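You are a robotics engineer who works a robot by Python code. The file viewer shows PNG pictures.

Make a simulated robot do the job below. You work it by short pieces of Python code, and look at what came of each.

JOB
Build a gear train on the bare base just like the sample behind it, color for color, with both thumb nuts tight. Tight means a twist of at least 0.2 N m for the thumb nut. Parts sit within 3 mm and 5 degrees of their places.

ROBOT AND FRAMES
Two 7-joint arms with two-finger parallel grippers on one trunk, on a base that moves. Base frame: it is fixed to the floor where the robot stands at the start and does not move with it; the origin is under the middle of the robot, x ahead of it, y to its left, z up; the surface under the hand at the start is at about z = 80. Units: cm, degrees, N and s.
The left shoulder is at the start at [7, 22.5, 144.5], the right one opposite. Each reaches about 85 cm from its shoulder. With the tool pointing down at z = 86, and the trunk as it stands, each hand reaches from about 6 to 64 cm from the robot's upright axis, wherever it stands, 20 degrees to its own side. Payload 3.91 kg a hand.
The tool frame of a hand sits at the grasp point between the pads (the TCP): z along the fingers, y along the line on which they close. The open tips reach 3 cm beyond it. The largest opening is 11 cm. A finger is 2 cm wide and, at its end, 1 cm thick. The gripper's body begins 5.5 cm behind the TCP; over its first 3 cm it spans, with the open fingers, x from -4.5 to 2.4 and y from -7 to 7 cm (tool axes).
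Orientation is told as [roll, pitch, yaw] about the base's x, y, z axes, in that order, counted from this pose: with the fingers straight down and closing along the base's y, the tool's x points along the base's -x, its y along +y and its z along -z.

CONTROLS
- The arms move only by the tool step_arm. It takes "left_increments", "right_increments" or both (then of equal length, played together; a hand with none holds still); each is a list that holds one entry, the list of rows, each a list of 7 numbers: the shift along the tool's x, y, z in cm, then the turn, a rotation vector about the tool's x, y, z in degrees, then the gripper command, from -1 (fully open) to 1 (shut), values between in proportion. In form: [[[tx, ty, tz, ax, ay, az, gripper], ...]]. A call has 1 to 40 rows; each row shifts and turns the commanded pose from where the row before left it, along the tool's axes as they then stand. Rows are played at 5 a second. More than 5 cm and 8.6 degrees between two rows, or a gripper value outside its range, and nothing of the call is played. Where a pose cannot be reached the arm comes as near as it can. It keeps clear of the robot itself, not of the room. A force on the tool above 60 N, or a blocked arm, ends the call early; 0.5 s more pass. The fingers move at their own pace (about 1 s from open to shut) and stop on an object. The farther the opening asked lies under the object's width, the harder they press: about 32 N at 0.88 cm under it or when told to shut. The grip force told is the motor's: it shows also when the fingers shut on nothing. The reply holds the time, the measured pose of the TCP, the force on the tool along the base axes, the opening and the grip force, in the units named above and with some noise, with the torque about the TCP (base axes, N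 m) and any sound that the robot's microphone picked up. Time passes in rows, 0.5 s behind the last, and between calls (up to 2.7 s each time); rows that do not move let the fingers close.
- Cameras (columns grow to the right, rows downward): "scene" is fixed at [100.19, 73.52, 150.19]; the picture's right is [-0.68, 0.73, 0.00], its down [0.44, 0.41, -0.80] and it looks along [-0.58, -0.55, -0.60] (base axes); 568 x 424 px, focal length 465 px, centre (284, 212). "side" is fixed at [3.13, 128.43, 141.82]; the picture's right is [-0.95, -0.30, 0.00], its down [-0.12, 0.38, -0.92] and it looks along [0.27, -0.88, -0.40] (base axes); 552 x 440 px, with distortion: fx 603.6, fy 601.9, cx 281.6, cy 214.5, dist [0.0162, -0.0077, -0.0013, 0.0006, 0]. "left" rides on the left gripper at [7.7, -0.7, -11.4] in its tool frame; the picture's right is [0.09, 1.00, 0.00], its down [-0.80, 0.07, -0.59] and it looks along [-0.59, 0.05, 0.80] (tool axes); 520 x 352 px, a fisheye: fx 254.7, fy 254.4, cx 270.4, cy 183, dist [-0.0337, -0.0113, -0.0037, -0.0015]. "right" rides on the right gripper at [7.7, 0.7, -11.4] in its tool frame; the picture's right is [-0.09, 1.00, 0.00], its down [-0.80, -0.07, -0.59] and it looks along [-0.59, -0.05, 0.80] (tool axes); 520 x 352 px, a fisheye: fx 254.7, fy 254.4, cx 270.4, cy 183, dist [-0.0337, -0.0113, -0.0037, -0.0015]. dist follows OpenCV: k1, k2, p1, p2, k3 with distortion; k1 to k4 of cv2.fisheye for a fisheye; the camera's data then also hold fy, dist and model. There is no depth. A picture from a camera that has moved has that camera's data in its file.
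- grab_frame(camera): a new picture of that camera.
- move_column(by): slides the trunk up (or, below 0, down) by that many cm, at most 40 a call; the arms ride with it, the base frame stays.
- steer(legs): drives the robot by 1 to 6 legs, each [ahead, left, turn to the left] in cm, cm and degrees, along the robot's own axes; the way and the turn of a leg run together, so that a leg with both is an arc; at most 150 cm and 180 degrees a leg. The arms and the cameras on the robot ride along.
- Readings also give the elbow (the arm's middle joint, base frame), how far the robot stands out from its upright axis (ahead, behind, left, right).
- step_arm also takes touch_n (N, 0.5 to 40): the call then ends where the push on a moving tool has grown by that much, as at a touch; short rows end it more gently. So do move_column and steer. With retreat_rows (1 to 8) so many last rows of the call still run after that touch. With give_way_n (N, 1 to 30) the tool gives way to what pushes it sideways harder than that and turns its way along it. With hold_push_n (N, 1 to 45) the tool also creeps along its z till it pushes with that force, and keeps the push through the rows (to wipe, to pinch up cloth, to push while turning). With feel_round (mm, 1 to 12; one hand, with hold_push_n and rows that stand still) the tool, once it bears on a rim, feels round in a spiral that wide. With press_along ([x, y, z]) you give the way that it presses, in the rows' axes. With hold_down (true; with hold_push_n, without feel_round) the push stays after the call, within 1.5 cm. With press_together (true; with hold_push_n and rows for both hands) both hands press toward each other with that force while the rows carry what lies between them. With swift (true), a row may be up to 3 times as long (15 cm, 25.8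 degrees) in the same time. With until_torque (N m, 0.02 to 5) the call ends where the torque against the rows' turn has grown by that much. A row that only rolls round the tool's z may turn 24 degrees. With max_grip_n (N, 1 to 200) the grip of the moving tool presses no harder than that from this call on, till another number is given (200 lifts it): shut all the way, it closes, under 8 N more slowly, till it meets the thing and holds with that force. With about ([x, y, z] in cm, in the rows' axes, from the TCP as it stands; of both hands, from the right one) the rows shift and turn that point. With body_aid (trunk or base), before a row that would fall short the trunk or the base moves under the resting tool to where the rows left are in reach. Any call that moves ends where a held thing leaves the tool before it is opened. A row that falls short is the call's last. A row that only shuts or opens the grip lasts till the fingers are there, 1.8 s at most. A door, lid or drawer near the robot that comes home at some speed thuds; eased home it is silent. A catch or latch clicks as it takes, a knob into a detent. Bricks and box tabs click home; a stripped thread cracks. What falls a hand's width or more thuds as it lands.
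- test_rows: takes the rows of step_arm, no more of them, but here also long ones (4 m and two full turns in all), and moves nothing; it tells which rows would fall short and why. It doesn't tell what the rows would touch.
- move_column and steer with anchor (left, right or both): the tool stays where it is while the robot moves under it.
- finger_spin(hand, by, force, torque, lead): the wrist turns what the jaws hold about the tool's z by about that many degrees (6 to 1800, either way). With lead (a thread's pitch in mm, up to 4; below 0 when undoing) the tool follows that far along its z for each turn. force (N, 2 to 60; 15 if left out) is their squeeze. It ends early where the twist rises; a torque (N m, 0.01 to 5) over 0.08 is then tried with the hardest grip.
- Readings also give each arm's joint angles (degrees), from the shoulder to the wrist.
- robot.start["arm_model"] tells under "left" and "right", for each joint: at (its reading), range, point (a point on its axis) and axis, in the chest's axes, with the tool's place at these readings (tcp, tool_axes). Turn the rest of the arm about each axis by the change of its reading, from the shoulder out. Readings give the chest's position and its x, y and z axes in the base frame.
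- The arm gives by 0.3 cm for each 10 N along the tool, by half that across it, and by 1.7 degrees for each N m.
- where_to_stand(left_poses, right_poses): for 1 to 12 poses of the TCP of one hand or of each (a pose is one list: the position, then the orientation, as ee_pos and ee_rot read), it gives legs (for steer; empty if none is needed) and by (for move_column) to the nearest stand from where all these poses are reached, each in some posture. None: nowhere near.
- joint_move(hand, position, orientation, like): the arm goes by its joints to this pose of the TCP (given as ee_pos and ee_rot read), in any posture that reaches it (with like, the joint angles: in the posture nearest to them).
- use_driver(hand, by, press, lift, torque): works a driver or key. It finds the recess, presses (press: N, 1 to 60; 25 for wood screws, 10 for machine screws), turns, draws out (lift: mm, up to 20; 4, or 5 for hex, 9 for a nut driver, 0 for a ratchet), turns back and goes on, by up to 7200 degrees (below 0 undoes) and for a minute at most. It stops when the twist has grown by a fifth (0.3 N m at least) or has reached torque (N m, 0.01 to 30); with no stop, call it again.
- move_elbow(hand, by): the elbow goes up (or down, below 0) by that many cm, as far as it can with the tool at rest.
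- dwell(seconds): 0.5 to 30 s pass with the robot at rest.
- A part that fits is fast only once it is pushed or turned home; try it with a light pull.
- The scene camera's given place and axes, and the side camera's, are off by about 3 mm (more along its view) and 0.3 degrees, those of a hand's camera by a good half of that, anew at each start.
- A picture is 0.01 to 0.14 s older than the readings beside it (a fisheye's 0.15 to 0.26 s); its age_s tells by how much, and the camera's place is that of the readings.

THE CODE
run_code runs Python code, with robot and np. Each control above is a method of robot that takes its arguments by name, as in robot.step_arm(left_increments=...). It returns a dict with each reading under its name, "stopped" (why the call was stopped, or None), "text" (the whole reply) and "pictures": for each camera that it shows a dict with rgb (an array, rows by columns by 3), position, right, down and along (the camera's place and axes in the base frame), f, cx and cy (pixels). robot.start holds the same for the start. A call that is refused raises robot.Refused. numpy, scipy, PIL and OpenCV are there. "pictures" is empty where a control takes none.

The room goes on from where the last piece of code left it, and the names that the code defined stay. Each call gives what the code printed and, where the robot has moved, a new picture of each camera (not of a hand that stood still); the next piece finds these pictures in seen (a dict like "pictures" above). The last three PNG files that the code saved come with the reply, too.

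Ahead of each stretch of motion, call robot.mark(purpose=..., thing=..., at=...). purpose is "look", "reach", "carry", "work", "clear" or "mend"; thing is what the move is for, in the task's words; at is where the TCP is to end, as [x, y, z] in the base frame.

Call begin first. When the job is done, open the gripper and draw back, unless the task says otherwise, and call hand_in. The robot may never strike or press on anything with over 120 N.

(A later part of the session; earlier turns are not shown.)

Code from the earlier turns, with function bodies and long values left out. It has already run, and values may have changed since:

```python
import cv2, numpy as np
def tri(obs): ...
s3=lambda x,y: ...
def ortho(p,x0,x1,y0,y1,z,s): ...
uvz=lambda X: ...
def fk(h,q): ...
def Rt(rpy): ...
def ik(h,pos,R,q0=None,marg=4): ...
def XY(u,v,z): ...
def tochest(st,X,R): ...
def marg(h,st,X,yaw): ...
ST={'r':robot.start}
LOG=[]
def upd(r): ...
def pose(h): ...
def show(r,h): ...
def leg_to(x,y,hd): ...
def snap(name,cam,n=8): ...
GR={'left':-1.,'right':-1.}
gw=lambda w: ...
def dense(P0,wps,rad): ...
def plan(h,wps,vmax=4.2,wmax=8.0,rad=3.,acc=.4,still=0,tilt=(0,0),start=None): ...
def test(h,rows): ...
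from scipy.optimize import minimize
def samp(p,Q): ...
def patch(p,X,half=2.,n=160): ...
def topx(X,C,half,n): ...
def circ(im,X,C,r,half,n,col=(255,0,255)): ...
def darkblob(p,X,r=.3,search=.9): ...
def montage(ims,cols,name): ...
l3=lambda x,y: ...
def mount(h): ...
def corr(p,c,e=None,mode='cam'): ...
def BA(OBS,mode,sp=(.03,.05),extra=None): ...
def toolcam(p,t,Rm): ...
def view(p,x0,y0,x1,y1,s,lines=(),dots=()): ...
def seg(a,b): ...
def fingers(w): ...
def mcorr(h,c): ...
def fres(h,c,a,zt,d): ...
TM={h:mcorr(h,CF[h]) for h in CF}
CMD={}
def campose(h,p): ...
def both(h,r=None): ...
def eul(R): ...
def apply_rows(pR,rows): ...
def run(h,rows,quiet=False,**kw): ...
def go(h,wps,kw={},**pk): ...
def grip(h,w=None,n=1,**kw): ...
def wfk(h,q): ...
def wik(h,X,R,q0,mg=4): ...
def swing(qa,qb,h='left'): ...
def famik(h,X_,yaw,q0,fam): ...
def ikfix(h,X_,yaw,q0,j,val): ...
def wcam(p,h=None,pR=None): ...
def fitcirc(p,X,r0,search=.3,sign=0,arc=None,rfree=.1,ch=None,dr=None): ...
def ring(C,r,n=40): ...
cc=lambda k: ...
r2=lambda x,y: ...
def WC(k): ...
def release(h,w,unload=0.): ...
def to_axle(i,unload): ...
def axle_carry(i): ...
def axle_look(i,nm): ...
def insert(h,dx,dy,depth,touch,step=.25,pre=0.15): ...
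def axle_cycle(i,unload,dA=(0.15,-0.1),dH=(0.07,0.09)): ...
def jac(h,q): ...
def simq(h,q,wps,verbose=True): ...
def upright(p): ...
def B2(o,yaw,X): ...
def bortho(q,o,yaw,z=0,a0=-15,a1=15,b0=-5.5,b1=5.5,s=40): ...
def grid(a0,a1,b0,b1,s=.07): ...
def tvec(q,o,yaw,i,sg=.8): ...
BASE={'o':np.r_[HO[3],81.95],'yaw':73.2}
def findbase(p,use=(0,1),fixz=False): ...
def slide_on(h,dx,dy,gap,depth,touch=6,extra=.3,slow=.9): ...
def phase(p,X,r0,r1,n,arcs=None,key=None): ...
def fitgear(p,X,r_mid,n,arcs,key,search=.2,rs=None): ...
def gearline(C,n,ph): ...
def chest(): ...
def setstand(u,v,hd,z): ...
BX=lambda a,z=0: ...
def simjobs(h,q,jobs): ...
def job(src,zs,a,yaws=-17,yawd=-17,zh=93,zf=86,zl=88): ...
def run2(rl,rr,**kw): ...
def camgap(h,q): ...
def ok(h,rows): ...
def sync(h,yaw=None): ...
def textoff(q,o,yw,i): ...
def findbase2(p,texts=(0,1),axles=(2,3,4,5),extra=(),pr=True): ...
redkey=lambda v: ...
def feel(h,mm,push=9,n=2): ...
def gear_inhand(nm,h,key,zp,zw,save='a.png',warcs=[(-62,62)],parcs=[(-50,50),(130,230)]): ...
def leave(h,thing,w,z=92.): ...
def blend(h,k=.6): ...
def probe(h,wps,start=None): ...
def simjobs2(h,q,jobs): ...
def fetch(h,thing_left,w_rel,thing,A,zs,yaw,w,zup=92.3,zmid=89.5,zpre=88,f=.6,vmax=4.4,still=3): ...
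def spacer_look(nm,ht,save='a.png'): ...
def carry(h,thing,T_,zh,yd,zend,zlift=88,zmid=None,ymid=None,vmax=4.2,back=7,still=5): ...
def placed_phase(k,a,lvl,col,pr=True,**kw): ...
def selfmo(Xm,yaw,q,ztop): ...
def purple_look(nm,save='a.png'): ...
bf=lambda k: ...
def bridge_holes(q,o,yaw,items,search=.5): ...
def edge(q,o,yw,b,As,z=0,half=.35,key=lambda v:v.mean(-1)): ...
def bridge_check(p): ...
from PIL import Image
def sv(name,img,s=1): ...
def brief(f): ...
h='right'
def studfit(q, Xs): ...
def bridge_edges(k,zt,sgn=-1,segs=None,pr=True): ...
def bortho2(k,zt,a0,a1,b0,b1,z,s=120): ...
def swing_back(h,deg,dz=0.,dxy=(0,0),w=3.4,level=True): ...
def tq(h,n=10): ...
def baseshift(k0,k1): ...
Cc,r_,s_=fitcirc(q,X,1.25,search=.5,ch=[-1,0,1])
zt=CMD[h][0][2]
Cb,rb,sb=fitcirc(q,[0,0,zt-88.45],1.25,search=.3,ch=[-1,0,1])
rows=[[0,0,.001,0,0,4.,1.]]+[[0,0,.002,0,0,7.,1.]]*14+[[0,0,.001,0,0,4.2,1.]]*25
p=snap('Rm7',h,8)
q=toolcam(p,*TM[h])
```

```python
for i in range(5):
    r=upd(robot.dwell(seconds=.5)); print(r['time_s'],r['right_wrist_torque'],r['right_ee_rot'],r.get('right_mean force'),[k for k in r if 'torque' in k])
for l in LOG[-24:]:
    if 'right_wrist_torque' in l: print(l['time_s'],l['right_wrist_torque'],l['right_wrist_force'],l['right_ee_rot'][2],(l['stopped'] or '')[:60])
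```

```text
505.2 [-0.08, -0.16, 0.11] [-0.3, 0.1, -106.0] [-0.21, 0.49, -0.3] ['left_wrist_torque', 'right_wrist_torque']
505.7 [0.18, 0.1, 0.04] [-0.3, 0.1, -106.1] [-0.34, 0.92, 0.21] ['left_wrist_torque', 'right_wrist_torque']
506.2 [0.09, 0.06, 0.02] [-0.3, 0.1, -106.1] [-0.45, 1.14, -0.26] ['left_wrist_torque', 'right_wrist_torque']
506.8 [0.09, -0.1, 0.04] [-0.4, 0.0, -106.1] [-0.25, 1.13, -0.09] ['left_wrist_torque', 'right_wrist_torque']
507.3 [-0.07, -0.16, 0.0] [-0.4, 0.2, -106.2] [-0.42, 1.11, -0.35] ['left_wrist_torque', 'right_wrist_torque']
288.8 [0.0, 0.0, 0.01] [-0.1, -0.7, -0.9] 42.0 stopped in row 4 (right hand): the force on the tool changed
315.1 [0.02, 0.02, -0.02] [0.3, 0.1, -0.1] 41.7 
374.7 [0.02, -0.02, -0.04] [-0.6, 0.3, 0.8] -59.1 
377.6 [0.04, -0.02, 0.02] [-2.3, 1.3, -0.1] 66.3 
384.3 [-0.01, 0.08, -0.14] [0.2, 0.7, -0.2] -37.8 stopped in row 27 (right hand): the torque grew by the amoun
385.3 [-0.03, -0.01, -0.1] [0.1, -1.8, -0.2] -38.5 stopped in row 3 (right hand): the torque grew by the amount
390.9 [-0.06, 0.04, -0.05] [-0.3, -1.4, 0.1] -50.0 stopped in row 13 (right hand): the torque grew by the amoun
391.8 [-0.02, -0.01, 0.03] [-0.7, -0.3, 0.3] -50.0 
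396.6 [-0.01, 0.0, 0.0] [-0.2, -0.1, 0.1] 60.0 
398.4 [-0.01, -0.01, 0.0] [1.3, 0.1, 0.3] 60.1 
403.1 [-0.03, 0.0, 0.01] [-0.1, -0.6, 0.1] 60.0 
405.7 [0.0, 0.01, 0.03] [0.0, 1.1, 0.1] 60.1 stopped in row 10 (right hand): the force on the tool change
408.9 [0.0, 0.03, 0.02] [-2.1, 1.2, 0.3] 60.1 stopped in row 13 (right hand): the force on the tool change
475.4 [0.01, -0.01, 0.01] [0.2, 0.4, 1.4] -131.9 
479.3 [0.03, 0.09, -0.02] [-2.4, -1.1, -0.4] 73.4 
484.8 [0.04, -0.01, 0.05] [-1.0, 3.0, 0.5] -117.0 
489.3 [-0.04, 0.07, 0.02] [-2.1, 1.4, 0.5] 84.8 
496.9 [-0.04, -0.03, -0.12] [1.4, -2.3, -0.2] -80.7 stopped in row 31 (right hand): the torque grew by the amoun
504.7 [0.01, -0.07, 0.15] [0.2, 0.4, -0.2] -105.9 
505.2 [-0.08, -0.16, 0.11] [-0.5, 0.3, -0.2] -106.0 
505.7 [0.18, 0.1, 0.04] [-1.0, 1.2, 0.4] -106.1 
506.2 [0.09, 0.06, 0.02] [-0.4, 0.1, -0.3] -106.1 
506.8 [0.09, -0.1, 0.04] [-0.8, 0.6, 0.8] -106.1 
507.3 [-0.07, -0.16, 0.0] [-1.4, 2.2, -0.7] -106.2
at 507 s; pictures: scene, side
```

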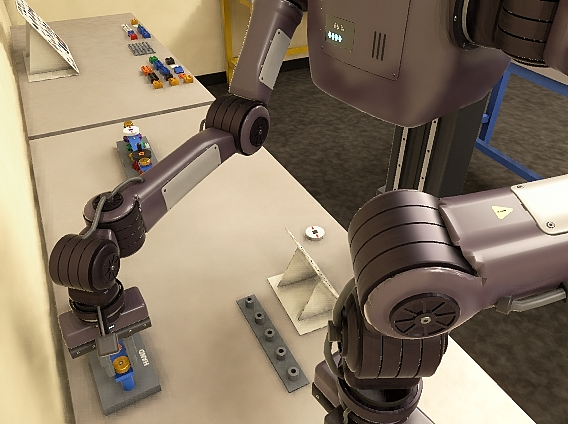

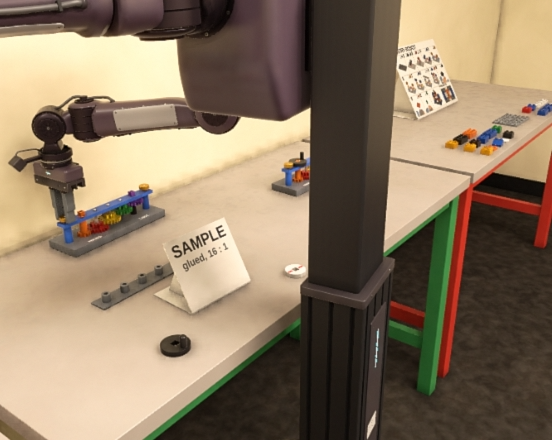

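```python
rows=[[0,0,.0003,0,0,1.,1.]]*22
print(test(h,rows))
y0=eul(CMD[h][1])[2]
r=run(h,ok(h,rows),until_torque=.35); print(sync(h), 'turned',y0-eul(CMD[h][1])[2])
snap('S11','scene',6); print(baseshift('S3','S11'))
```

```text
every row is in reach
t=512.6 right pos [85.29, 25.03, 90.28] rot [-0.3, -0.1, -116.7] F [1.3, -0.4, 0.4] T [0.12, 0.01, 0.05] w 2.34 g 32.2 q [29.9, -10.4, -18.1, 56.1, -13.0, -87.5, 141.1] stop: stopped in row 13 (right hand): the torque grew by the amount asked; the commanded pose is now the measured one
   > right joints allow a turn about the tool's z of: [10.0, -360.0]
   > stopped in row 13 (right hand): the torque grew by the amount asked; the commanded pose is now the measured one
   cmd [85.31 25.02 90.31] [  -0.32   -0.03 -127.84] read-cmd [-0.02  0.01 -0.03] cam-cmd [ 0.04  0.02 -0.07] [  -0.27    0.01 -116.64]
(array([85.32, 25.03, 90.26]), array([  -0.29,   -0.05, -116.67])) turned 10.836955439837311
[[0.04, 0.05], [-0.07, 0.03], [1.9, -2.29]]
at 513 s; pictures: scene, right, side
```

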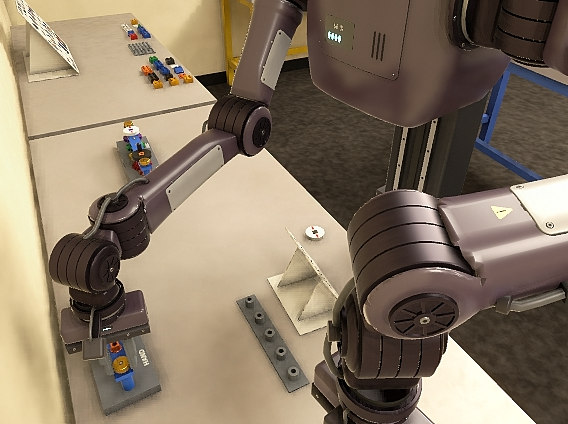

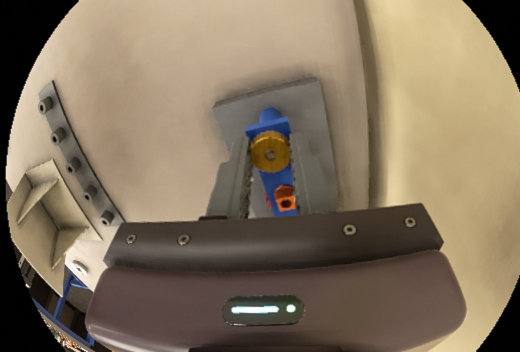

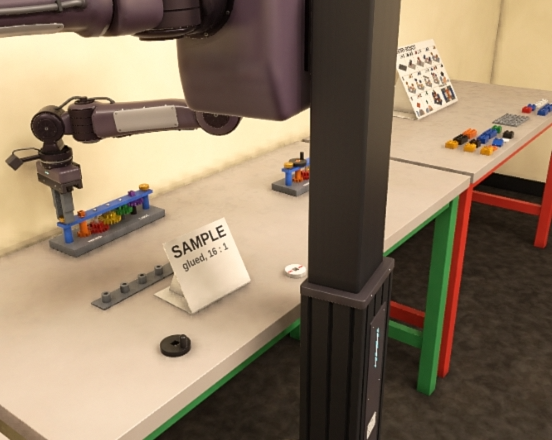

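```python
p0=CMD[h][0].copy(); y0=eul(CMD[h][1])[2]; T2=np.array([78.52,2.47])
wp=[(*p0[:2],93.6,y0+6,3.7),(*T2,93.6,14),(*T2,90.4,20)]
rows=plan(h,wp,start=CMD[h],vmax=4.2,acc=.3,rad=[2,2],still=4); print(len(rows)); ok(h,rows)
leave(h,'thumb nut',3.7,z=93.6)
robot.mark(purpose='mend',thing='thumb nut',at=[78.52,2.47,90.4])
r=run(h,plan(h,wp,start=CMD[h],vmax=4.2,acc=.3,rad=[2,2],still=4))
p=snap('Rm8',h,8); q=toolcam(p,*TM[h]); zt=(pose(h)[0][2]+both(h)[0][2])/2
Cc,r_,s_=fitcirc(q,[0,0,zt-88.35],1.25,search=.4,ch=[-1,0,1]); print(Cc,r_,s_)
Cb,rb,sb=fitcirc(q,Cc,.33,search=.15,ch=[1,0,-1],rfree=.05); print(Cb,rb,sb)
Image.fromarray(view(q,200,60,360,220,6,lines=[ring(Cc,r_),ring(Cb,rb)])).save('a.png')
```

```text
24
right hand would fall short: row 17, 18 (row 17: the arm would meet the robot's body; short by 0.6 cm and 3.0 degrees; another posture of the arm reaches the last pose; with body_aid the robot looks for a place from which the rows are in reach)
Traceback (most recent call last):
  File "code138", line 4, in <module>
    rows=plan(h,wp,start=CMD[h],vmax=4.2,acc=.3,rad=[2,2],still=4); print(len(rows)); ok(h,rows)
                                                                                      ~~^^^^^^^^
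  File "code55", line 4, in ok
    if 'every row' not in t: print(t); raise RuntimeError('not in reach')
                                       ^^^^^^^^^^^^^^^^^^^^^^^^^^^^^^^^^^
RuntimeError: not in reach
at 513 s; pictures: scene, side
```

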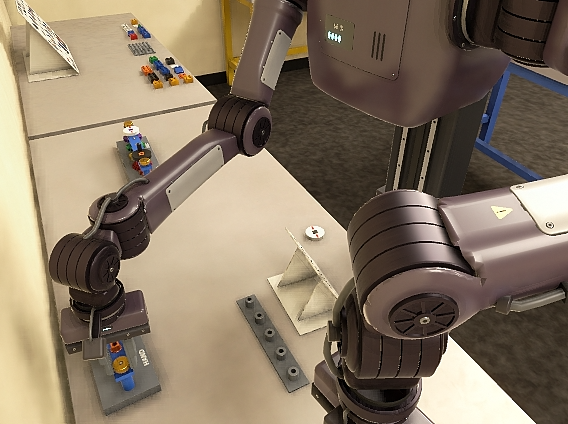

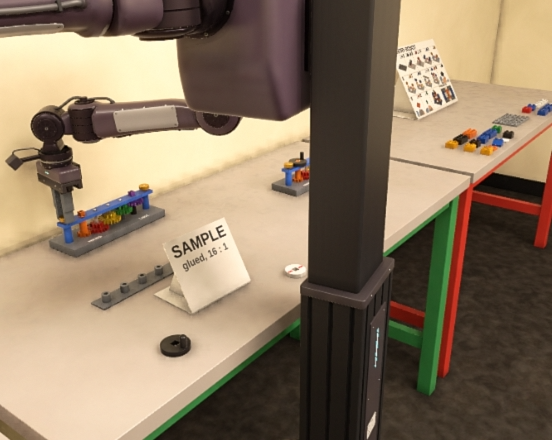

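```python
for ye in (-40,-25,-10,20,45):
    print(ye,probe(h,[(*p0[:2],93.6,y0+6,3.7),(*T2,93.6,ye-4),(*T2,90.4,ye),(*T2,90.4,ye-25)]))
for ye in (20,45,70):
    M=p0[:2]*.7+T2*.3
    print('early',ye,probe(h,[(*p0[:2],93.6,y0+6,3.7),(*M,94,ye-15),(*T2,93.6,ye),(*T2,90.4,ye)]))
ims=[]
def camof(k): return cc(k) if k[0] in 'SD' else WC(k)
for k in ['Rb1','Ru1','Ry3','R0','S0']:
    try: ims.append(patch(camof(k),[33.5,20.9,80.9],3.5,240))
    except Exception as e: print(k,e); ims.append(np.zeros((240,240,3),np.uint8))
for k in ['Lo1','Lo2','L0','S0','D0']:
    try: ims.append(patch(camof(k),[45.9,52.1,81.0],3.5,240))
    except Exception as e: print(k,e); ims.append(np.zeros((240,240,3),np.uint8))
montage(ims,5,'a.png')
```

```text
-40 OK
-25 OK
-10 OK
20 row 15 (row 15: the arm would meet the robot's body; short by 1.0 cm and 6.0 degrees; another posture of the a
45 row 16, 17, 18 (row 16: the arm would meet the robot's body; short by 1.3 cm and 8.0 degrees; another posture 
early 20 row 18 (row 18: the arm would meet the robot's body; short by 4.6 cm and 4.0 degrees; another posture of the a
early 45 row 19, 20 (row 19: the arm would meet the robot's body; short by 4.6 cm and 4.0 degrees; another posture of t
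early 70 row 21, 22, 23 (row 21: the arm would meet the robot's body; short by 0.9 cm and 2.0 degrees; another posture
at 513 s; pictures: scene, side, a.png
```

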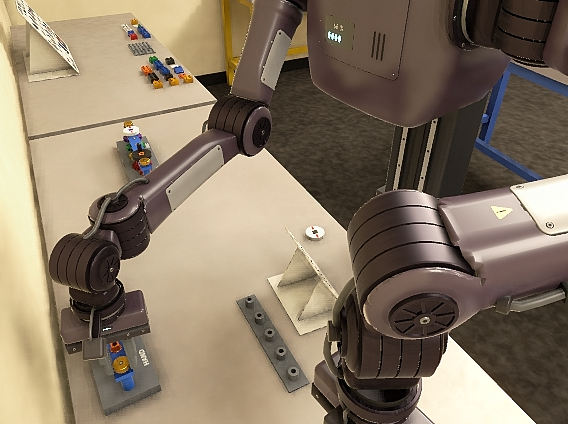

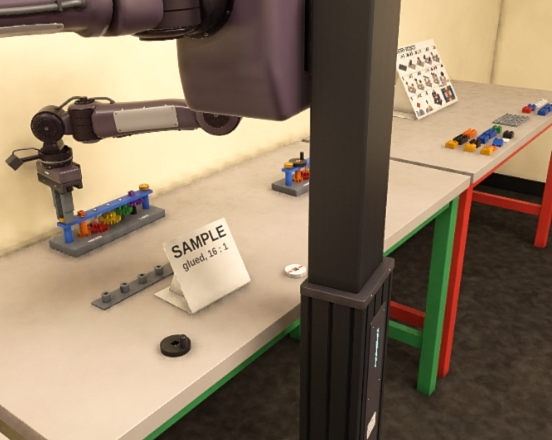

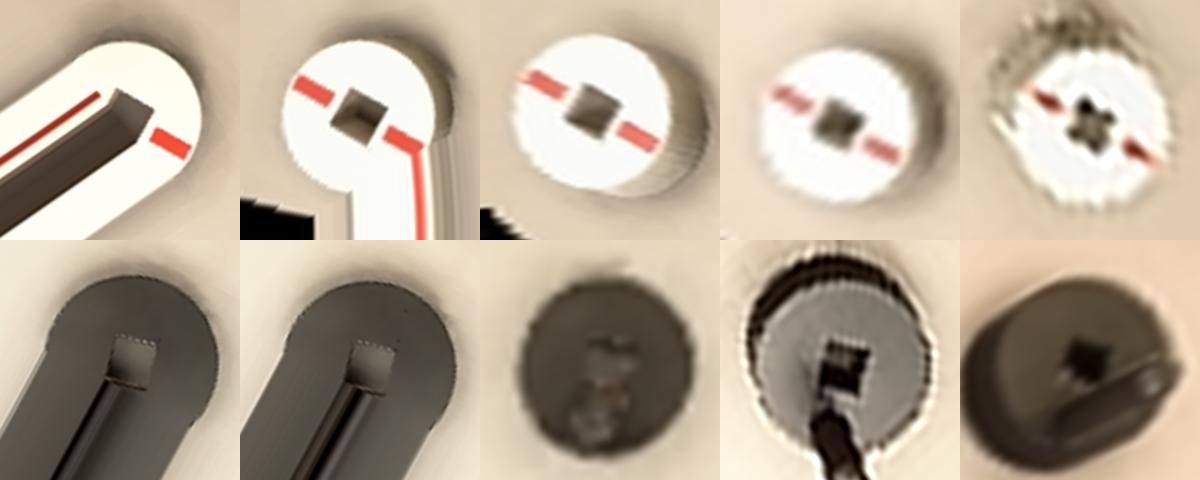

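```python
PU=BX(-7.58); OR=BX(7.58); print(PU,OR)
def P(x,y,z,yaw): return [float(x),float(y),float(z),0.,0.,float(yaw)]
for nm,kw in [('disc pick',dict(right_poses=[P(33.5,20.9,83.2,40),P(33.5,20.9,92,40)])),
              ('wheel pick',dict(left_poses=[P(45.9,52.1,83.2,-30),P(45.9,52.1,92,-30)])),
              ('disc all',dict(right_poses=[P(33.5,20.9,83.2,40),P(33.5,20.9,92,40),P(*PU[:2],90,51),P(*PU[:2],94,51)])),
              ('wheel all',dict(left_poses=[P(45.9,52.1,83.2,-30),P(45.9,52.1,92,-30),P(*OR[:2],90,51),P(*OR[:2],94,51)])),
              ('both',dict(right_poses=[P(33.5,20.9,83.2,40),P(33.5,20.9,92,40),P(*PU[:2],90,51),P(*PU[:2],94,51)],left_poses=[P(45.9,52.1,83.2,-30),P(45.9,52.1,92,-30),P(*OR[:2],90,51),P(*OR[:2],94,51)]))]:
    try: print(nm,robot.where_to_stand(**kw)['text'])
    except Exception as e: print(nm,'ERR',e)
sync('left')
for yw_ in (-50,-30,-10,10,30):
    print('L',yw_,probe('left',[(52,60,98,yw_),(45.9,52.1,90,yw_),(45.9,52.1,83.2,yw_)]))
```

```text
[79.72  6.54 81.97] [84.14 21.04 81.97]
disc pick legs: []
by: 0.0
wheel pick legs: []
by: 0.0
disc all legs: [[0.0, 0.0, 15.0]]
by: 0.0
wheel all legs: [[0.0, 0.0, -30.0]]
by: 0.0
both legs: [[0.0, -7.5, 0.0], [0.0, 0.0, -15.0]]
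by: 0.0
L -50 row 6 (row 6: joint 4 at its end (1 is at the shoulder); short by 1.1 cm and 1.0 degrees; another posture of t
L -30 row 6 (row 6: joint 4 at its end (1 is at the shoulder); short by 1.1 cm and 1.0 degrees; another posture of t
L -10 row 6 (row 6: joint 4 at its end (1 is at the shoulder); short by 1.1 cm and 0.0 degrees; another posture of t
L 10 row 6 (row 6: joint 4 at its end (1 is at the shoulder); short by 1.1 cm and 1.0 degrees; another posture of t
L 30 row 6 (row 6: joint 4, 7 at its end (1 is at the shoulder); short by 3.1 cm and 4.0 degrees; another posture o
at 513 s; pictures: scene, side
```

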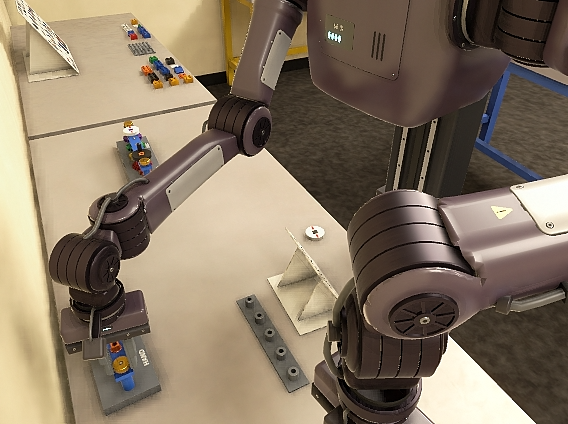

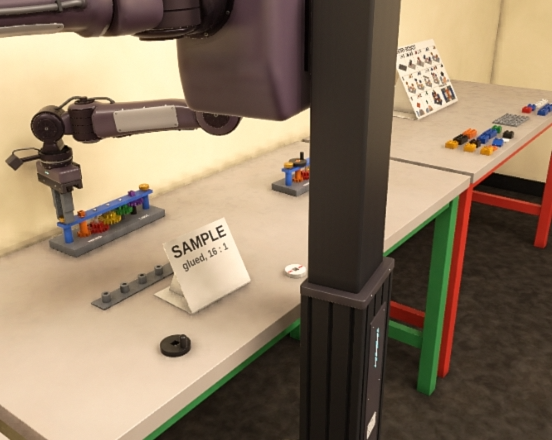

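```python
h='right'
wp=[(*p0[:2],93.6,y0+6,3.7),(*T2,93.6,-19),(*T2,90.4,-15)]
rows=plan(h,wp,start=CMD[h],vmax=4.2,acc=.3,rad=[2,2],still=4); print(len(rows)); ok(h,rows)
leave(h,'thumb nut',3.7,z=93.6)
robot.mark(purpose='mend',thing='thumb nut',at=[78.52,2.47,90.4])
r=run(h,plan(h,wp,start=CMD[h],vmax=4.2,acc=.3,rad=[2,2],still=4))
p=snap('Rm8',h,8); q=toolcam(p,*TM[h]); zt=(pose(h)[0][2]+both(h)[0][2])/2
Cc,r_,s_=fitcirc(q,[0,0,zt-88.35],1.25,search=.4,ch=[-1,0,1]); print(Cc,r_,s_)
Cb,rb,sb=fitcirc(q,Cc,.33,search=.15,ch=[1,0,-1],rfree=.05); print(Cb,rb,sb)
Image.fromarray(view(q,200,60,360,220,6,lines=[ring(Cc,r_),ring(Cb,rb)])).save('a.png')
```

```text
20
t=518.1 right pos [78.58, 2.43, 90.5] rot [0.0, 0.0, -15.1] F [-0.7, -0.7, 1.2] T [0.0, 0.01, -0.01] w 3.72 g 0.1 q [24.6, 4.6, 12.4, 65.7, -70.5, -91.0, 62.9] stop: None
   > right joints allow a turn about the tool's z of: [250.0, -250.0]
   cmd [78.52  2.47 90.4 ] [  0.   0. -15.] read-cmd [ 0.06 -0.04  0.1 ] cam-cmd [ 0.16 -0.07  0.15] [ -0.03  -0.14 -14.88]
[ 0.11 -0.13  2.18] 1.2535194096899591 7.333232133134312
[ 0.07 -0.15  2.18] 0.3184377365220789 7.0681916353094225
at 518 s; pictures: scene, right, side, a.png
```

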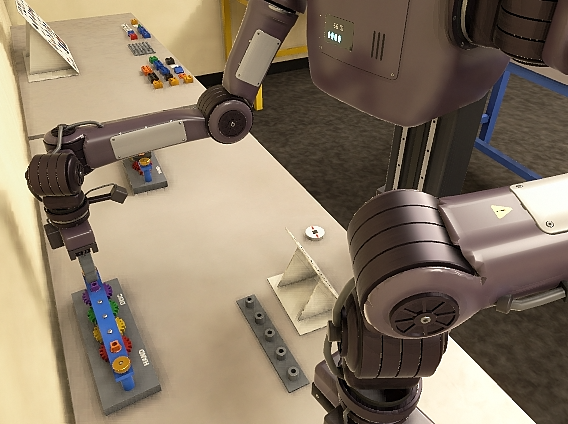

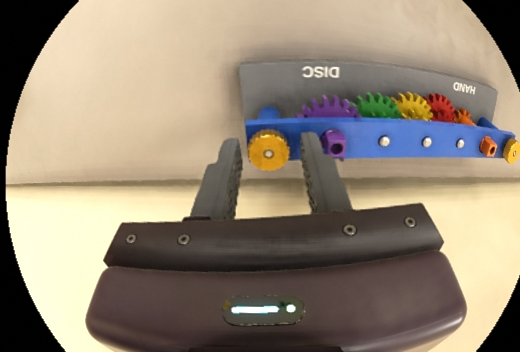

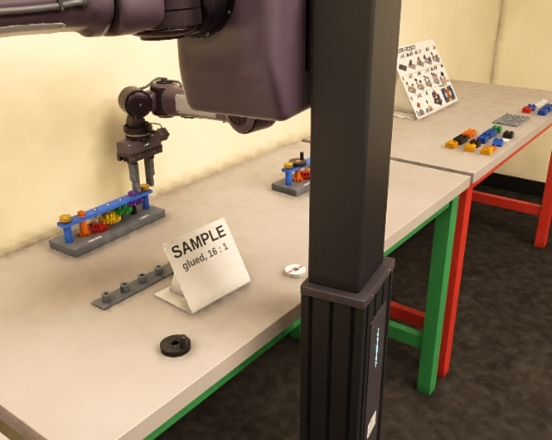

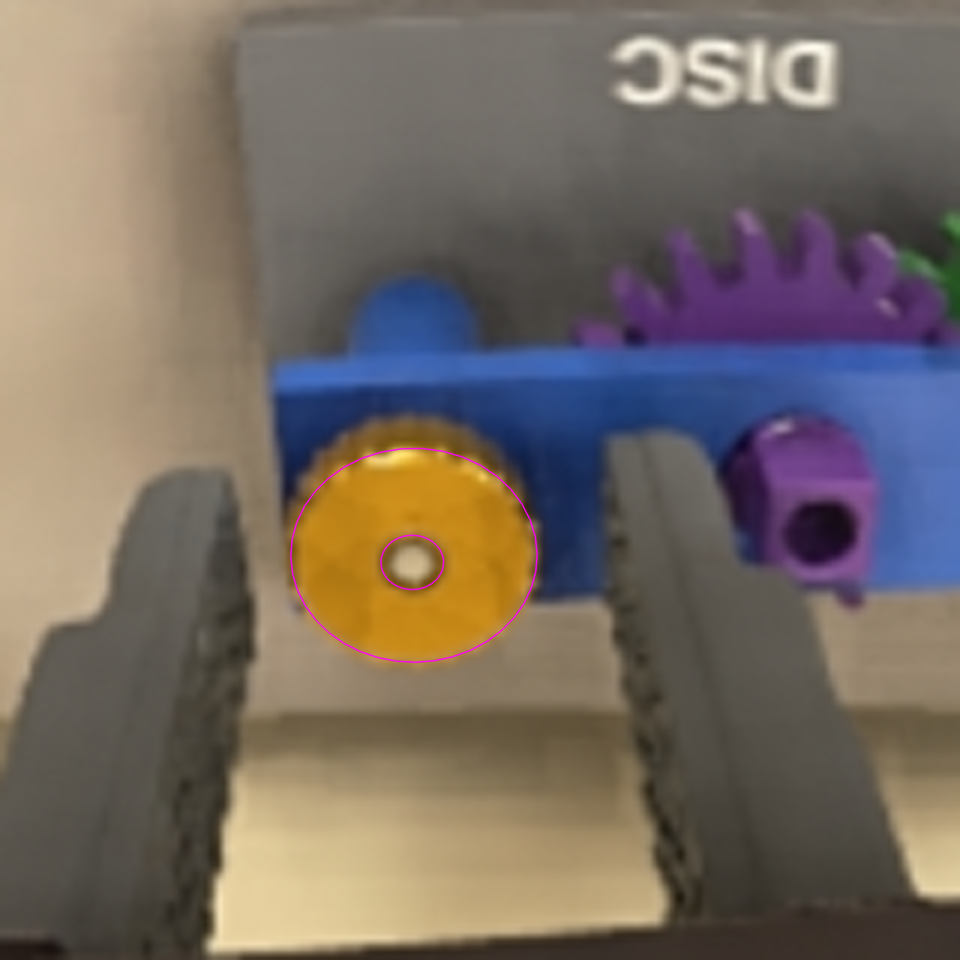

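```python
robot.mark(purpose='work',thing='thumb nut',at=[78.5,2.4,90.3])
r=run(h,[[.06,-.12,.18,0,0,0,gw(3.2)],[0,0,0,0,0,0,1.],[0,0,0,0,0,0,1.],[0,0,0,0,0,0,1.]]); sync(h)
y0=eul(CMD[h][1])[2]
rows=[[0,0,.0003,0,0,1.,1.]]*36
r=run(h,ok(h,rows),until_torque=.35); print(sync(h), 'turned',y0-eul(CMD[h][1])[2])
snap('S12','scene',6); print(baseshift('S3','S12'))
```

```text
t=519.4 right pos [78.56, 2.37, 90.2] rot [-0.1, 0.0, -15.1] F [-1.6, -0.2, 1.4] T [0.17, -0.02, 0.01] w 2.32 g 31.6 q [24.4, 5.1, 11.9, 65.5, -70.1, -90.4, 62.9] stop: None
   > right joints allow a turn about the tool's z of: [250.0, -250.0]
   cmd [78.43  2.37 90.22] [  0.   0. -15.] read-cmd [ 0.13  0.   -0.02] cam-cmd [ 0.02 -0.08  0.1 ] [ -0.1   -0.09 -15.02]
t=524.5 right pos [78.56, 2.37, 90.17] rot [-0.2, 0.0, -24.5] F [0.7, -2.2, -0.3] T [-0.02, -0.02, -0.07] w 2.32 g 32.6 q [23.2, 4.2, 12.3, 67.4, -65.3, -91.3, 67.6] stop: stopped in row 12 (right hand): the torque grew by the amount asked; the commanded pose is now the measured one
   > right joints allow a turn about the tool's z of: [240.0, -260.0]
   > stopped in row 12 (right hand): the torque grew by the amount asked; the commanded pose is now the measured one
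   cmd [78.51  2.33 90.25] [ -0.05  -0.1  -51.06] read-cmd [ 0.05  0.04 -0.08] cam-cmd [ 0.1   0.02 -0.04] [ -0.23  -0.18 -24.52]
(array([78.58,  2.36, 90.19]), array([ -0.22,  -0.09, -24.51])) turned 9.450524133025985
[[-0.08, 0.03], [-0.09, 0.04], [0.11, 0.09]]
at 525 s; pictures: scene, right, side
```

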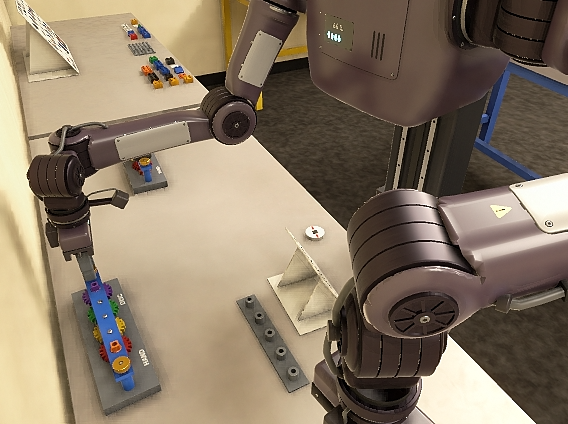

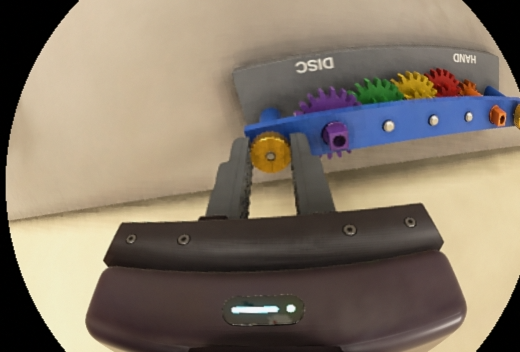

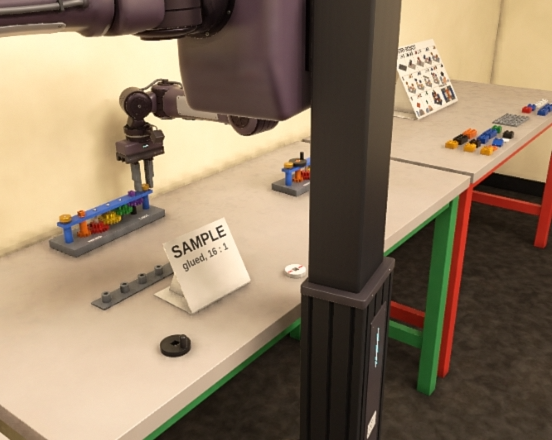

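```python
p0=CMD[h][0].copy(); y0=eul(CMD[h][1])[2]; DS=np.array([33.5,20.9])
for yp in (25,40,62,85,-75,-100,-118):
    M=XY(45,24,0)[:2]
    wp=[(*p0[:2],93.5,y0),(*M,93,(y0+yp)/2),(*DS,89,yp),(*DS,83.2,yp)]
    a=probe(h,wp); b=probe(h,wp+[(*DS,89,yp),(*M,94,yp+5),(*PU[:2],94,yp+11),(*PU[:2],90,yp+11)]) if a=='OK' else ''
    print(yp,a,'|',b)
print(ST['r']['text'])
```

```text
25 row 3, 4, 5, 6, 7 (row 3: the arm would meet the robot's body; short by 3.5 cm and 3.0 degrees; another postur | 
40 row 2, 3, 4, 5, 6, 7, 8, 9, 10 (row 2: the arm would meet the robot's body; short by 0.8 cm and 1.0 degrees; a | 
62 row 2, 3, 4, 5, 6, 7, 8, 9 (row 2: the arm would meet the robot's body; short by 0.4 cm and 1.0 degrees; anoth | 
85 row 2, 3, 4, 5, 6, 7, 8, 9, 10, 11 (row 2: the arm would meet the robot's body; short by 0.7 cm and 1.0 degree | 
-75 OK | OK
-100 OK | OK
-118 OK | OK
time_s: 524.5
left_ee_pos: [77.96, 63.13, 102.9]
left_ee_rot: [-0.1, -0.2, -9.4]
left_wrist_force: [-1.3, 0.3, -0.7]
left_wrist_torque: [0.0, 0.02, 0.01]
left_width: 2.76
left_finger_force: 0.1
left_joint angles: [87.2, 69.2, -101.9, 105.4, -75.9, -5.0, 125.6]
left_elbow: [57.08, 82.44, 136.66]
right_ee_pos: [78.56, 2.37, 90.17]
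right_ee_rot: [-0.2, 0.0, -24.5]
right_wrist_force: [0.7, -2.2, -0.3]
right_wrist_torque: [-0.02, -0.02, -0.07]
right_width: 2.32
right_finger_force: 32.6
right_joint angles: [23.2, 4.2, 12.3, 67.4, -65.3, -91.3, 67.6]
right_elbow: [46.25, 8.03, 111.03]
right joints allow a turn about the tool's z of: [240.0, -260.0]
trunk travel left (down, up): [-87.0, 7.0]
robot x, y, heading: [29.63, 36.0, -9.4]
stands out: [58.6, 26.5, 56.9, 36.5]
chest position: [30.64, 36.28, 137.45]
chest axes: [[0.9867, -0.1627, -0.0039], [0.1627, 0.9867, -0.0006], [0.004, 0.0, 1.0]]
stopped in row 12 (right hand): the torque grew by the amount asked; the commanded pose is now the measured one
at 525 s; pictures: scene, side
```

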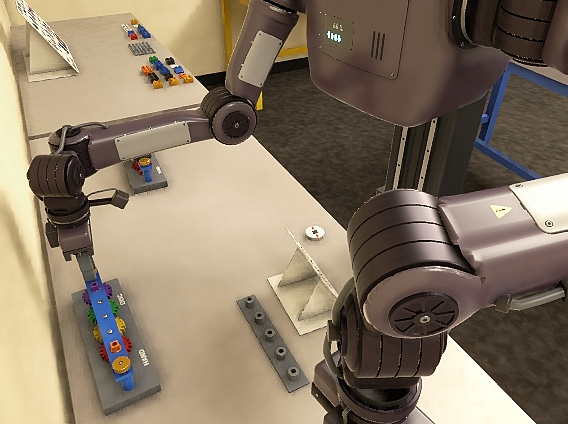

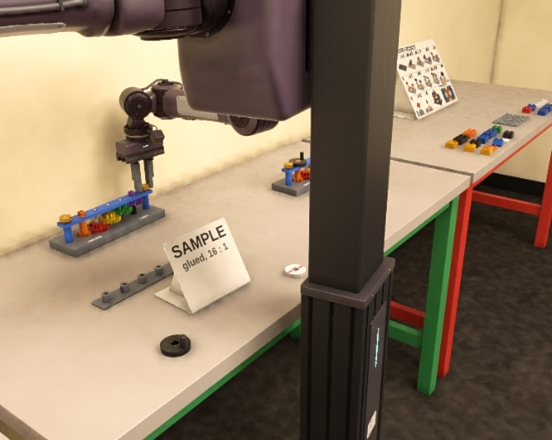

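```python
snap('Rm9',h,8)
def fitsq(q,X,ang0,side0,key,search=.25,arng=10,sign=1):
    """square in the plane z=X[2] of camera q's frame; sign=1: key larger inside"""
    t=np.linspace(-.33,.33,9); pix=np.linalg.norm(np.array(X)-q['position'])/q['f']; d=pix*.7
    def pts(x,o):
        out=[]
        for k in range(4):
            a=np.radians(x[2]+90*k); n=np.array([np.cos(a),np.sin(a),0]); e=np.array([-n[1],n[0],0])
            out.append(np.array([x[0],x[1],X[2]])+n*(x[3]/2+o)+np.outer(t*x[3],e))
        return np.array(out)
    def sc(x):
        g=sign*(samp(q,pts(x,-d))-samp(q,pts(x,d)))@np.array(key,float); return -np.mean(np.sign(g)*np.sqrt(abs(g)))
    gs=np.arange(-search,search+1e-6,.05)
    b=min((sc([X[0]+i,X[1]+j,ang0+a,side0]),i,j,a) for i in gs for j in gs for a in np.arange(-arng,arng+1,5))
    x0=np.array([X[0]+b[1],X[1]+b[2],ang0+b[3],side0])
    s=minimize(lambda x:sc(x)+max(0,abs(x[3]-side0)-.1)*100,x0,method='Nelder-Mead',options=dict(initial_simplex=np.vstack([x0,x0+np.diag([.03,.03,2,.03])]),xatol=1e-3,fatol=1e-4))
    return s.x,-s.fun
def sqline(x,z):
    c=[np.array([x[0],x[1],z])+x[3]/np.sqrt(2)*np.array([np.cos(a),np.sin(a),0]) for a in np.radians(x[2]+45+90*np.arange(5))]
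    return np.vstack([seg(c[i],c[i+1]) for i in range(4)])
ims=[]
for k,a in [('Rb5',-7.58),('Rn11',-7.58),('Rm9',-7.58),('Rm3',7.58),('Rm4',7.58),('Rm5',7.58)]:
    qw=WC(k); X=BX(a,6.05); im=patch(qw,X,1.5,300).copy()
    # rotate so that the row is upright
    im=cv2.warpAffine(im,cv2.getRotationMatrix2D((149.5,149.5),-BASE['yaw'],1),(300,300))
    for t_ in (90,150,210): cv2.line(im,(t_,0),(t_,20),(255,255,255),1); cv2.line(im,(0,t_),(20,t_),(255,255,255),1)
    ims.append(im)
montage(ims,3,'a.png')
```

```text
at 525 s; pictures: a.png
```

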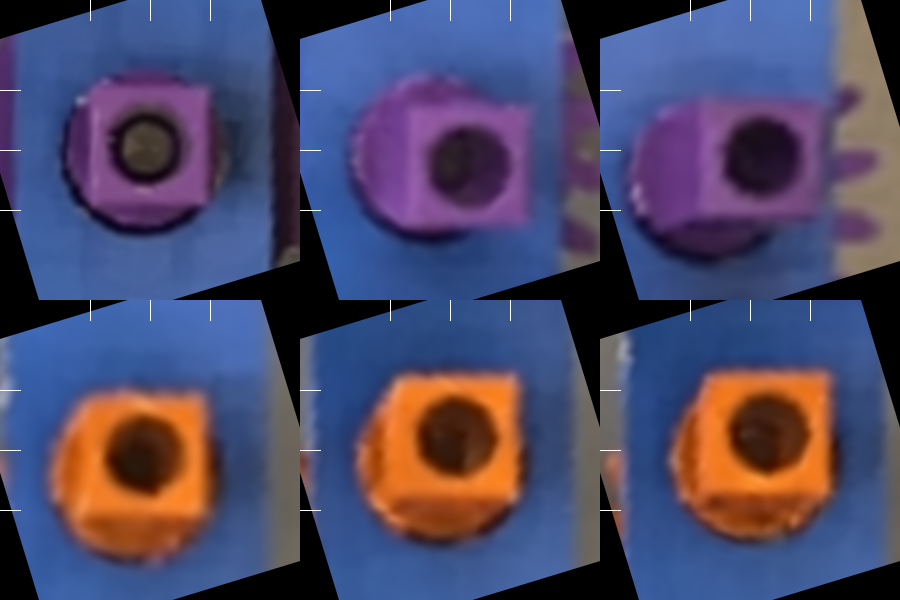

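```python
WH=np.array([45.9,52.1]); sync('left'); pl=CMD['left'][0].copy(); print(pl)
for yw_ in (-50,-35,-20,-8,10):
  for zm,zh in ((92,88),(89,87)):
    wp=[(*XY(36,72.5,0)[:2],zm,yw_),(*WH,zh,yw_),(*WH,83.2,yw_)]
    a=probe('left',wp); b=''
    if a=='OK':
        b=probe('left',wp+[(*WH,zh,yw_),(*XY(40,67,0)[:2],zm+2,yw_+15),(*XY(58,60,0)[:2],95,yw_+55),(*OR[:2],94,yw_+81),(*OR[:2],90,yw_+81)])
    print('L',yw_,zm,zh,a,'|',b)
```

```text
[ 78.    63.1  102.91]
L -50 92 88 OK | row 22 (row 22: the arm would meet the robot's body; short by 3.2 cm and 1.0 degrees; the last pose is in reac
L -50 89 87 OK | row 21 (row 21: the arm would meet the robot's body; short by 3.1 cm and 2.0 degrees; the last pose is in reac
L -35 92 88 OK | row 17, 18, 19, 20, 21 (row 17: joint 5, 7 at its end (1 is at the shoulder); short by 2.5 cm and 6.0 degrees;
L -35 89 87 OK | row 16, 17, 18, 19, 20 (row 16: joint 5, 7 at its end (1 is at the shoulder); short by 1.0 cm and 2.0 degrees;
L -20 92 88 OK | row 15, 16, 17, 18, 19, 20, 21 (row 15: joint 5, 7 at its end (1 is at the shoulder); short by 2.9 cm and 6.0 
L -20 89 87 OK | row 14, 15, 16, 17, 18, 19, 20 (row 14: joint 5, 7 at its end (1 is at the shoulder); short by 0.4 cm and 1.0 
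L -8 92 88 OK | row 14, 15, 16, 17, 18, 19, 20, 21 (row 14: joint 5, 7 at its end (1 is at the shoulder); short by 4.0 cm and 
L -8 89 87 OK | row 13, 14, 15, 16, 17, 18, 19, 20 (row 13: joint 5, 7 at its end (1 is at the shoulder); short by 0.8 cm and 
L 10 92 88 OK | row 12, 13, 14, 15, 16, 17, 18, 19, 20, 21 (row 12: joint 5, 7 at its end (1 is at the shoulder); short by 3.0
L 10 89 87 OK | row 12, 13, 14, 15, 16, 17, 18, 19, 20 (row 12: joint 5, 7 at its end (1 is at the shoulder); short by 2.5 cm
at 525 s; pictures: scene, side
```

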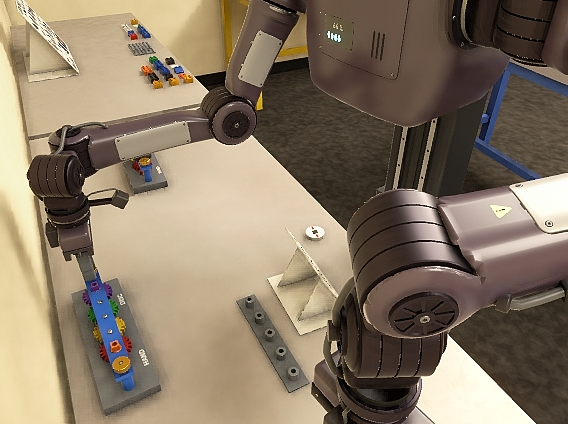

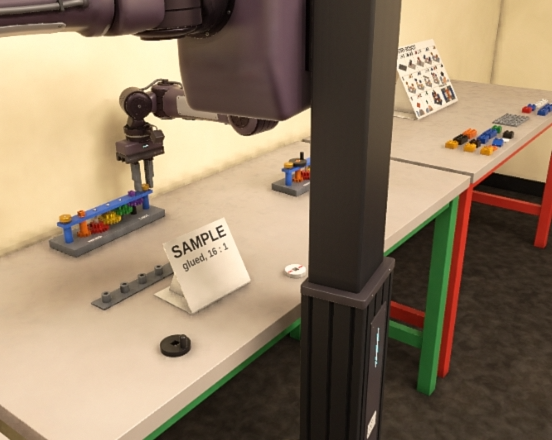

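```python
h='right'; yp=-92
M=XY(45,24,0)[:2]
wp=[(*p0[:2],93.5,y0,3.7),(*M,93,-62,5.5),(*DS,90,yp,6.0),(*DS,87,yp,6.0)]
rows=plan(h,wp,start=CMD[h],vmax=4.4,acc=.25,rad=[2.5,6,2.5],still=5); print(len(rows)); ok(h,rows)
leave(h,'thumb nut',3.7,z=93.5)
robot.mark(purpose='reach',thing='white disc',at=[33.5,20.9,83.2])
r=run(h,plan(h,wp,start=CMD[h],vmax=4.4,acc=.25,rad=[2.5,6,2.5],still=5)); print(r['right_elbow'])
p=snap('Rd1',h,8); q=toolcam(p,*TM[h]); zt=(pose(h)[0][2]+both(h)[0][2])/2
Image.fromarray(view(q,190,60,350,220,6,lines=[ring([0,0,zt-80.9],2.25)])).save('a.png')
```

```text
21
t=531.2 right pos [33.44, 20.94, 86.89] rot [0.2, 0.1, -92.3] F [0.0, 0.0, 0.2] T [-0.01, 0.02, 0.0] w 5.94 g 0.1 q [-52.1, 39.2, -47.7, 127.5, 41.8, -60.8, 101.4] stop: None
   > right joints allow a turn about the tool's z of: [90.0, -360.0]
   cmd [33.5 20.9 87. ] [  0.   0. -92.] read-cmd [-0.06  0.04 -0.11] cam-cmd [-0.03  0.02 -0.01] [  0.18  -0.01 -92.28]
[12.38, -1.89, 121.76]
at 531 s; pictures: scene, right, side, a.png
```

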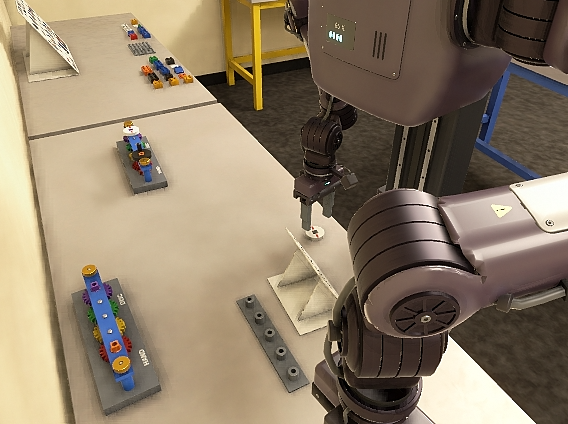

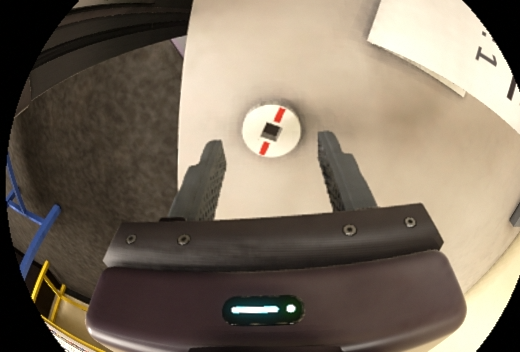

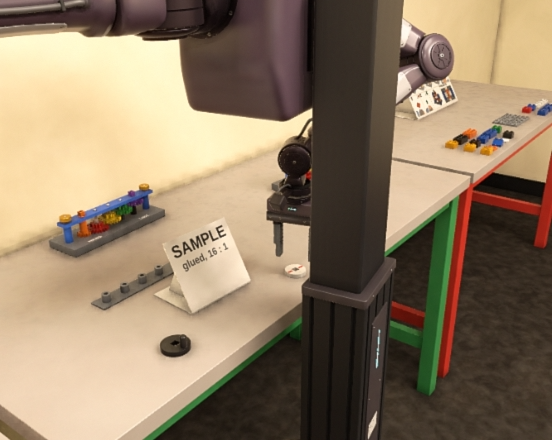

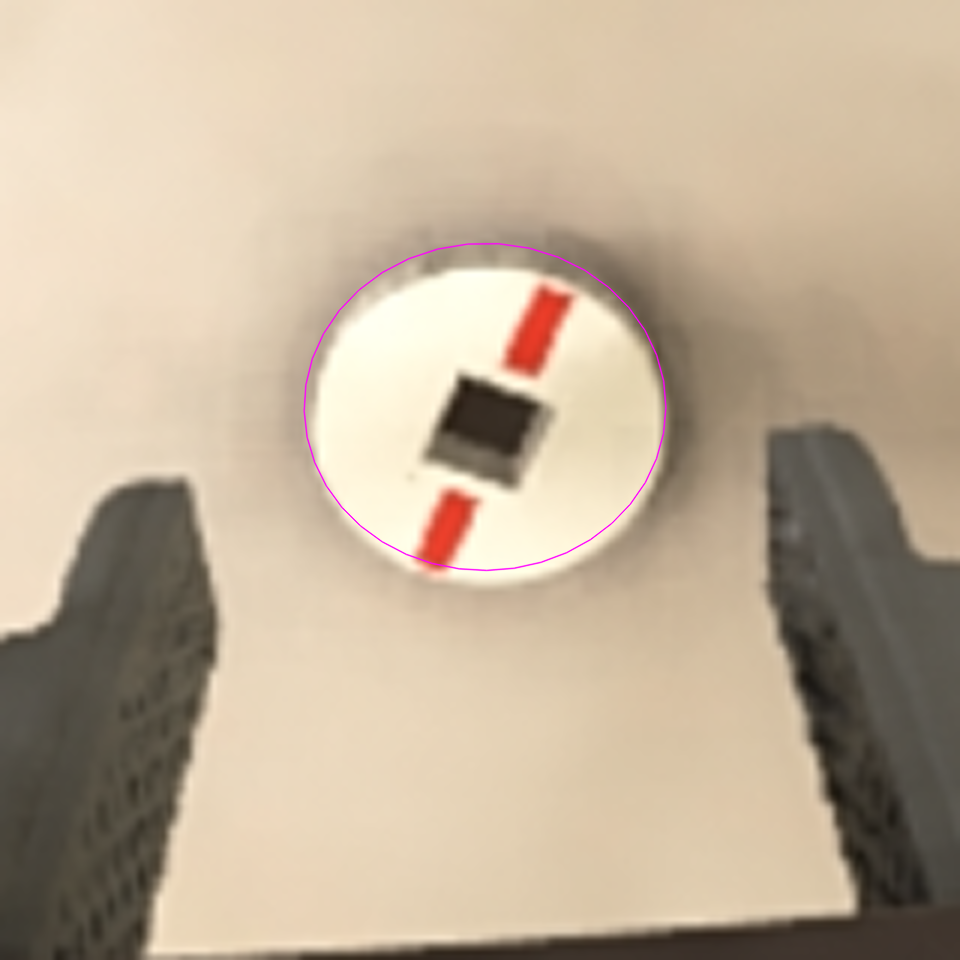

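```python
X=np.array([-.25,0,zt-80.95])
Cc,r_,s_=fitcirc(q,X,2.2,search=.3,sign=-1,rfree=.1); print(Cc,r_,s_)
xs,ss=fitsq(q,Cc,26,1.28,[.3,.59,.11],search=.15,sign=-1); print(xs,ss)
Image.fromarray(view(q,230,90,310,170,12,lines=[ring(Cc,r_),sqline(xs,Cc[2])])).save('a.png')
dx,dy=(Cc[:2]+xs[:2])/2; dz=zt-83.25
assert np.hypot(dx,dy)<.6
g=GR[h]
rows=[[dx*.4,dy*.4,dz*.22,0,0,0,g],[dx*.4,dy*.4,dz*.33,0,0,0,g],[dx*.2,dy*.2,dz*.27,0,0,0,g],[0,0,dz*.13,0,0,0,gw(5.5)],[0,0,dz*.05,0,0,0,gw(5.2)],[0,0,0,0,0,0,1.],[0,0,0,0,0,0,1.]]
r=run(h,ok(h,[[float(x) for x in r_] for r_ in rows]))
p=snap('Rd2',h,8); q=toolcam(p,*TM[h]); zt=(pose(h)[0][2]+both(h)[0][2])/2
X=np.array([0,0,zt-80.95]); xs,ss=fitsq(q,X,26,1.28,[.3,.59,.11],search=.2,sign=-1); print(xs,ss,zt)
Cc,r_,s_=fitcirc(q,[*xs[:2],X[2]],2.2,search=.2,sign=-1,rfree=.1,arc=[(-50,50),(130,230)]); print(Cc,r_,s_)
Image.fromarray(view(q,220,100,320,200,10,lines=[ring(Cc,r_),sqline(xs,Cc[2])])).save('b.png')
```

```text
[-0.24  0.02  5.99] 2.2004190943492348 7.64643584129846
[-0.24  0.03 28.46  1.26] 9.706026056094561
t=533.5 right pos [33.47, 20.78, 83.17] rot [0.0, 0.0, -92.2] F [-0.4, 0.9, -0.2] T [-0.01, -0.03, 0.01] w 4.26 g 32.4 q [-52.8, 34.8, -41.1, 120.6, 29.7, -57.9, 107.2] stop: None
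   > right joints allow a turn about the tool's z of: [90.0, -360.0]
   cmd [33.52 20.66 83.31] [  0.   0. -92.] read-cmd [-0.05  0.12 -0.14] cam-cmd [ 0.02  0.1  -0.08] [  0.04  -0.02 -92.24]
[-0.05 -0.04 28.18  1.28] 7.858269962803157 83.19755345463086
[-0.03 -0.06  2.25] 2.204364184907351 6.640766762261733
at 534 s; pictures: scene, right, side, a.png, b.png
```

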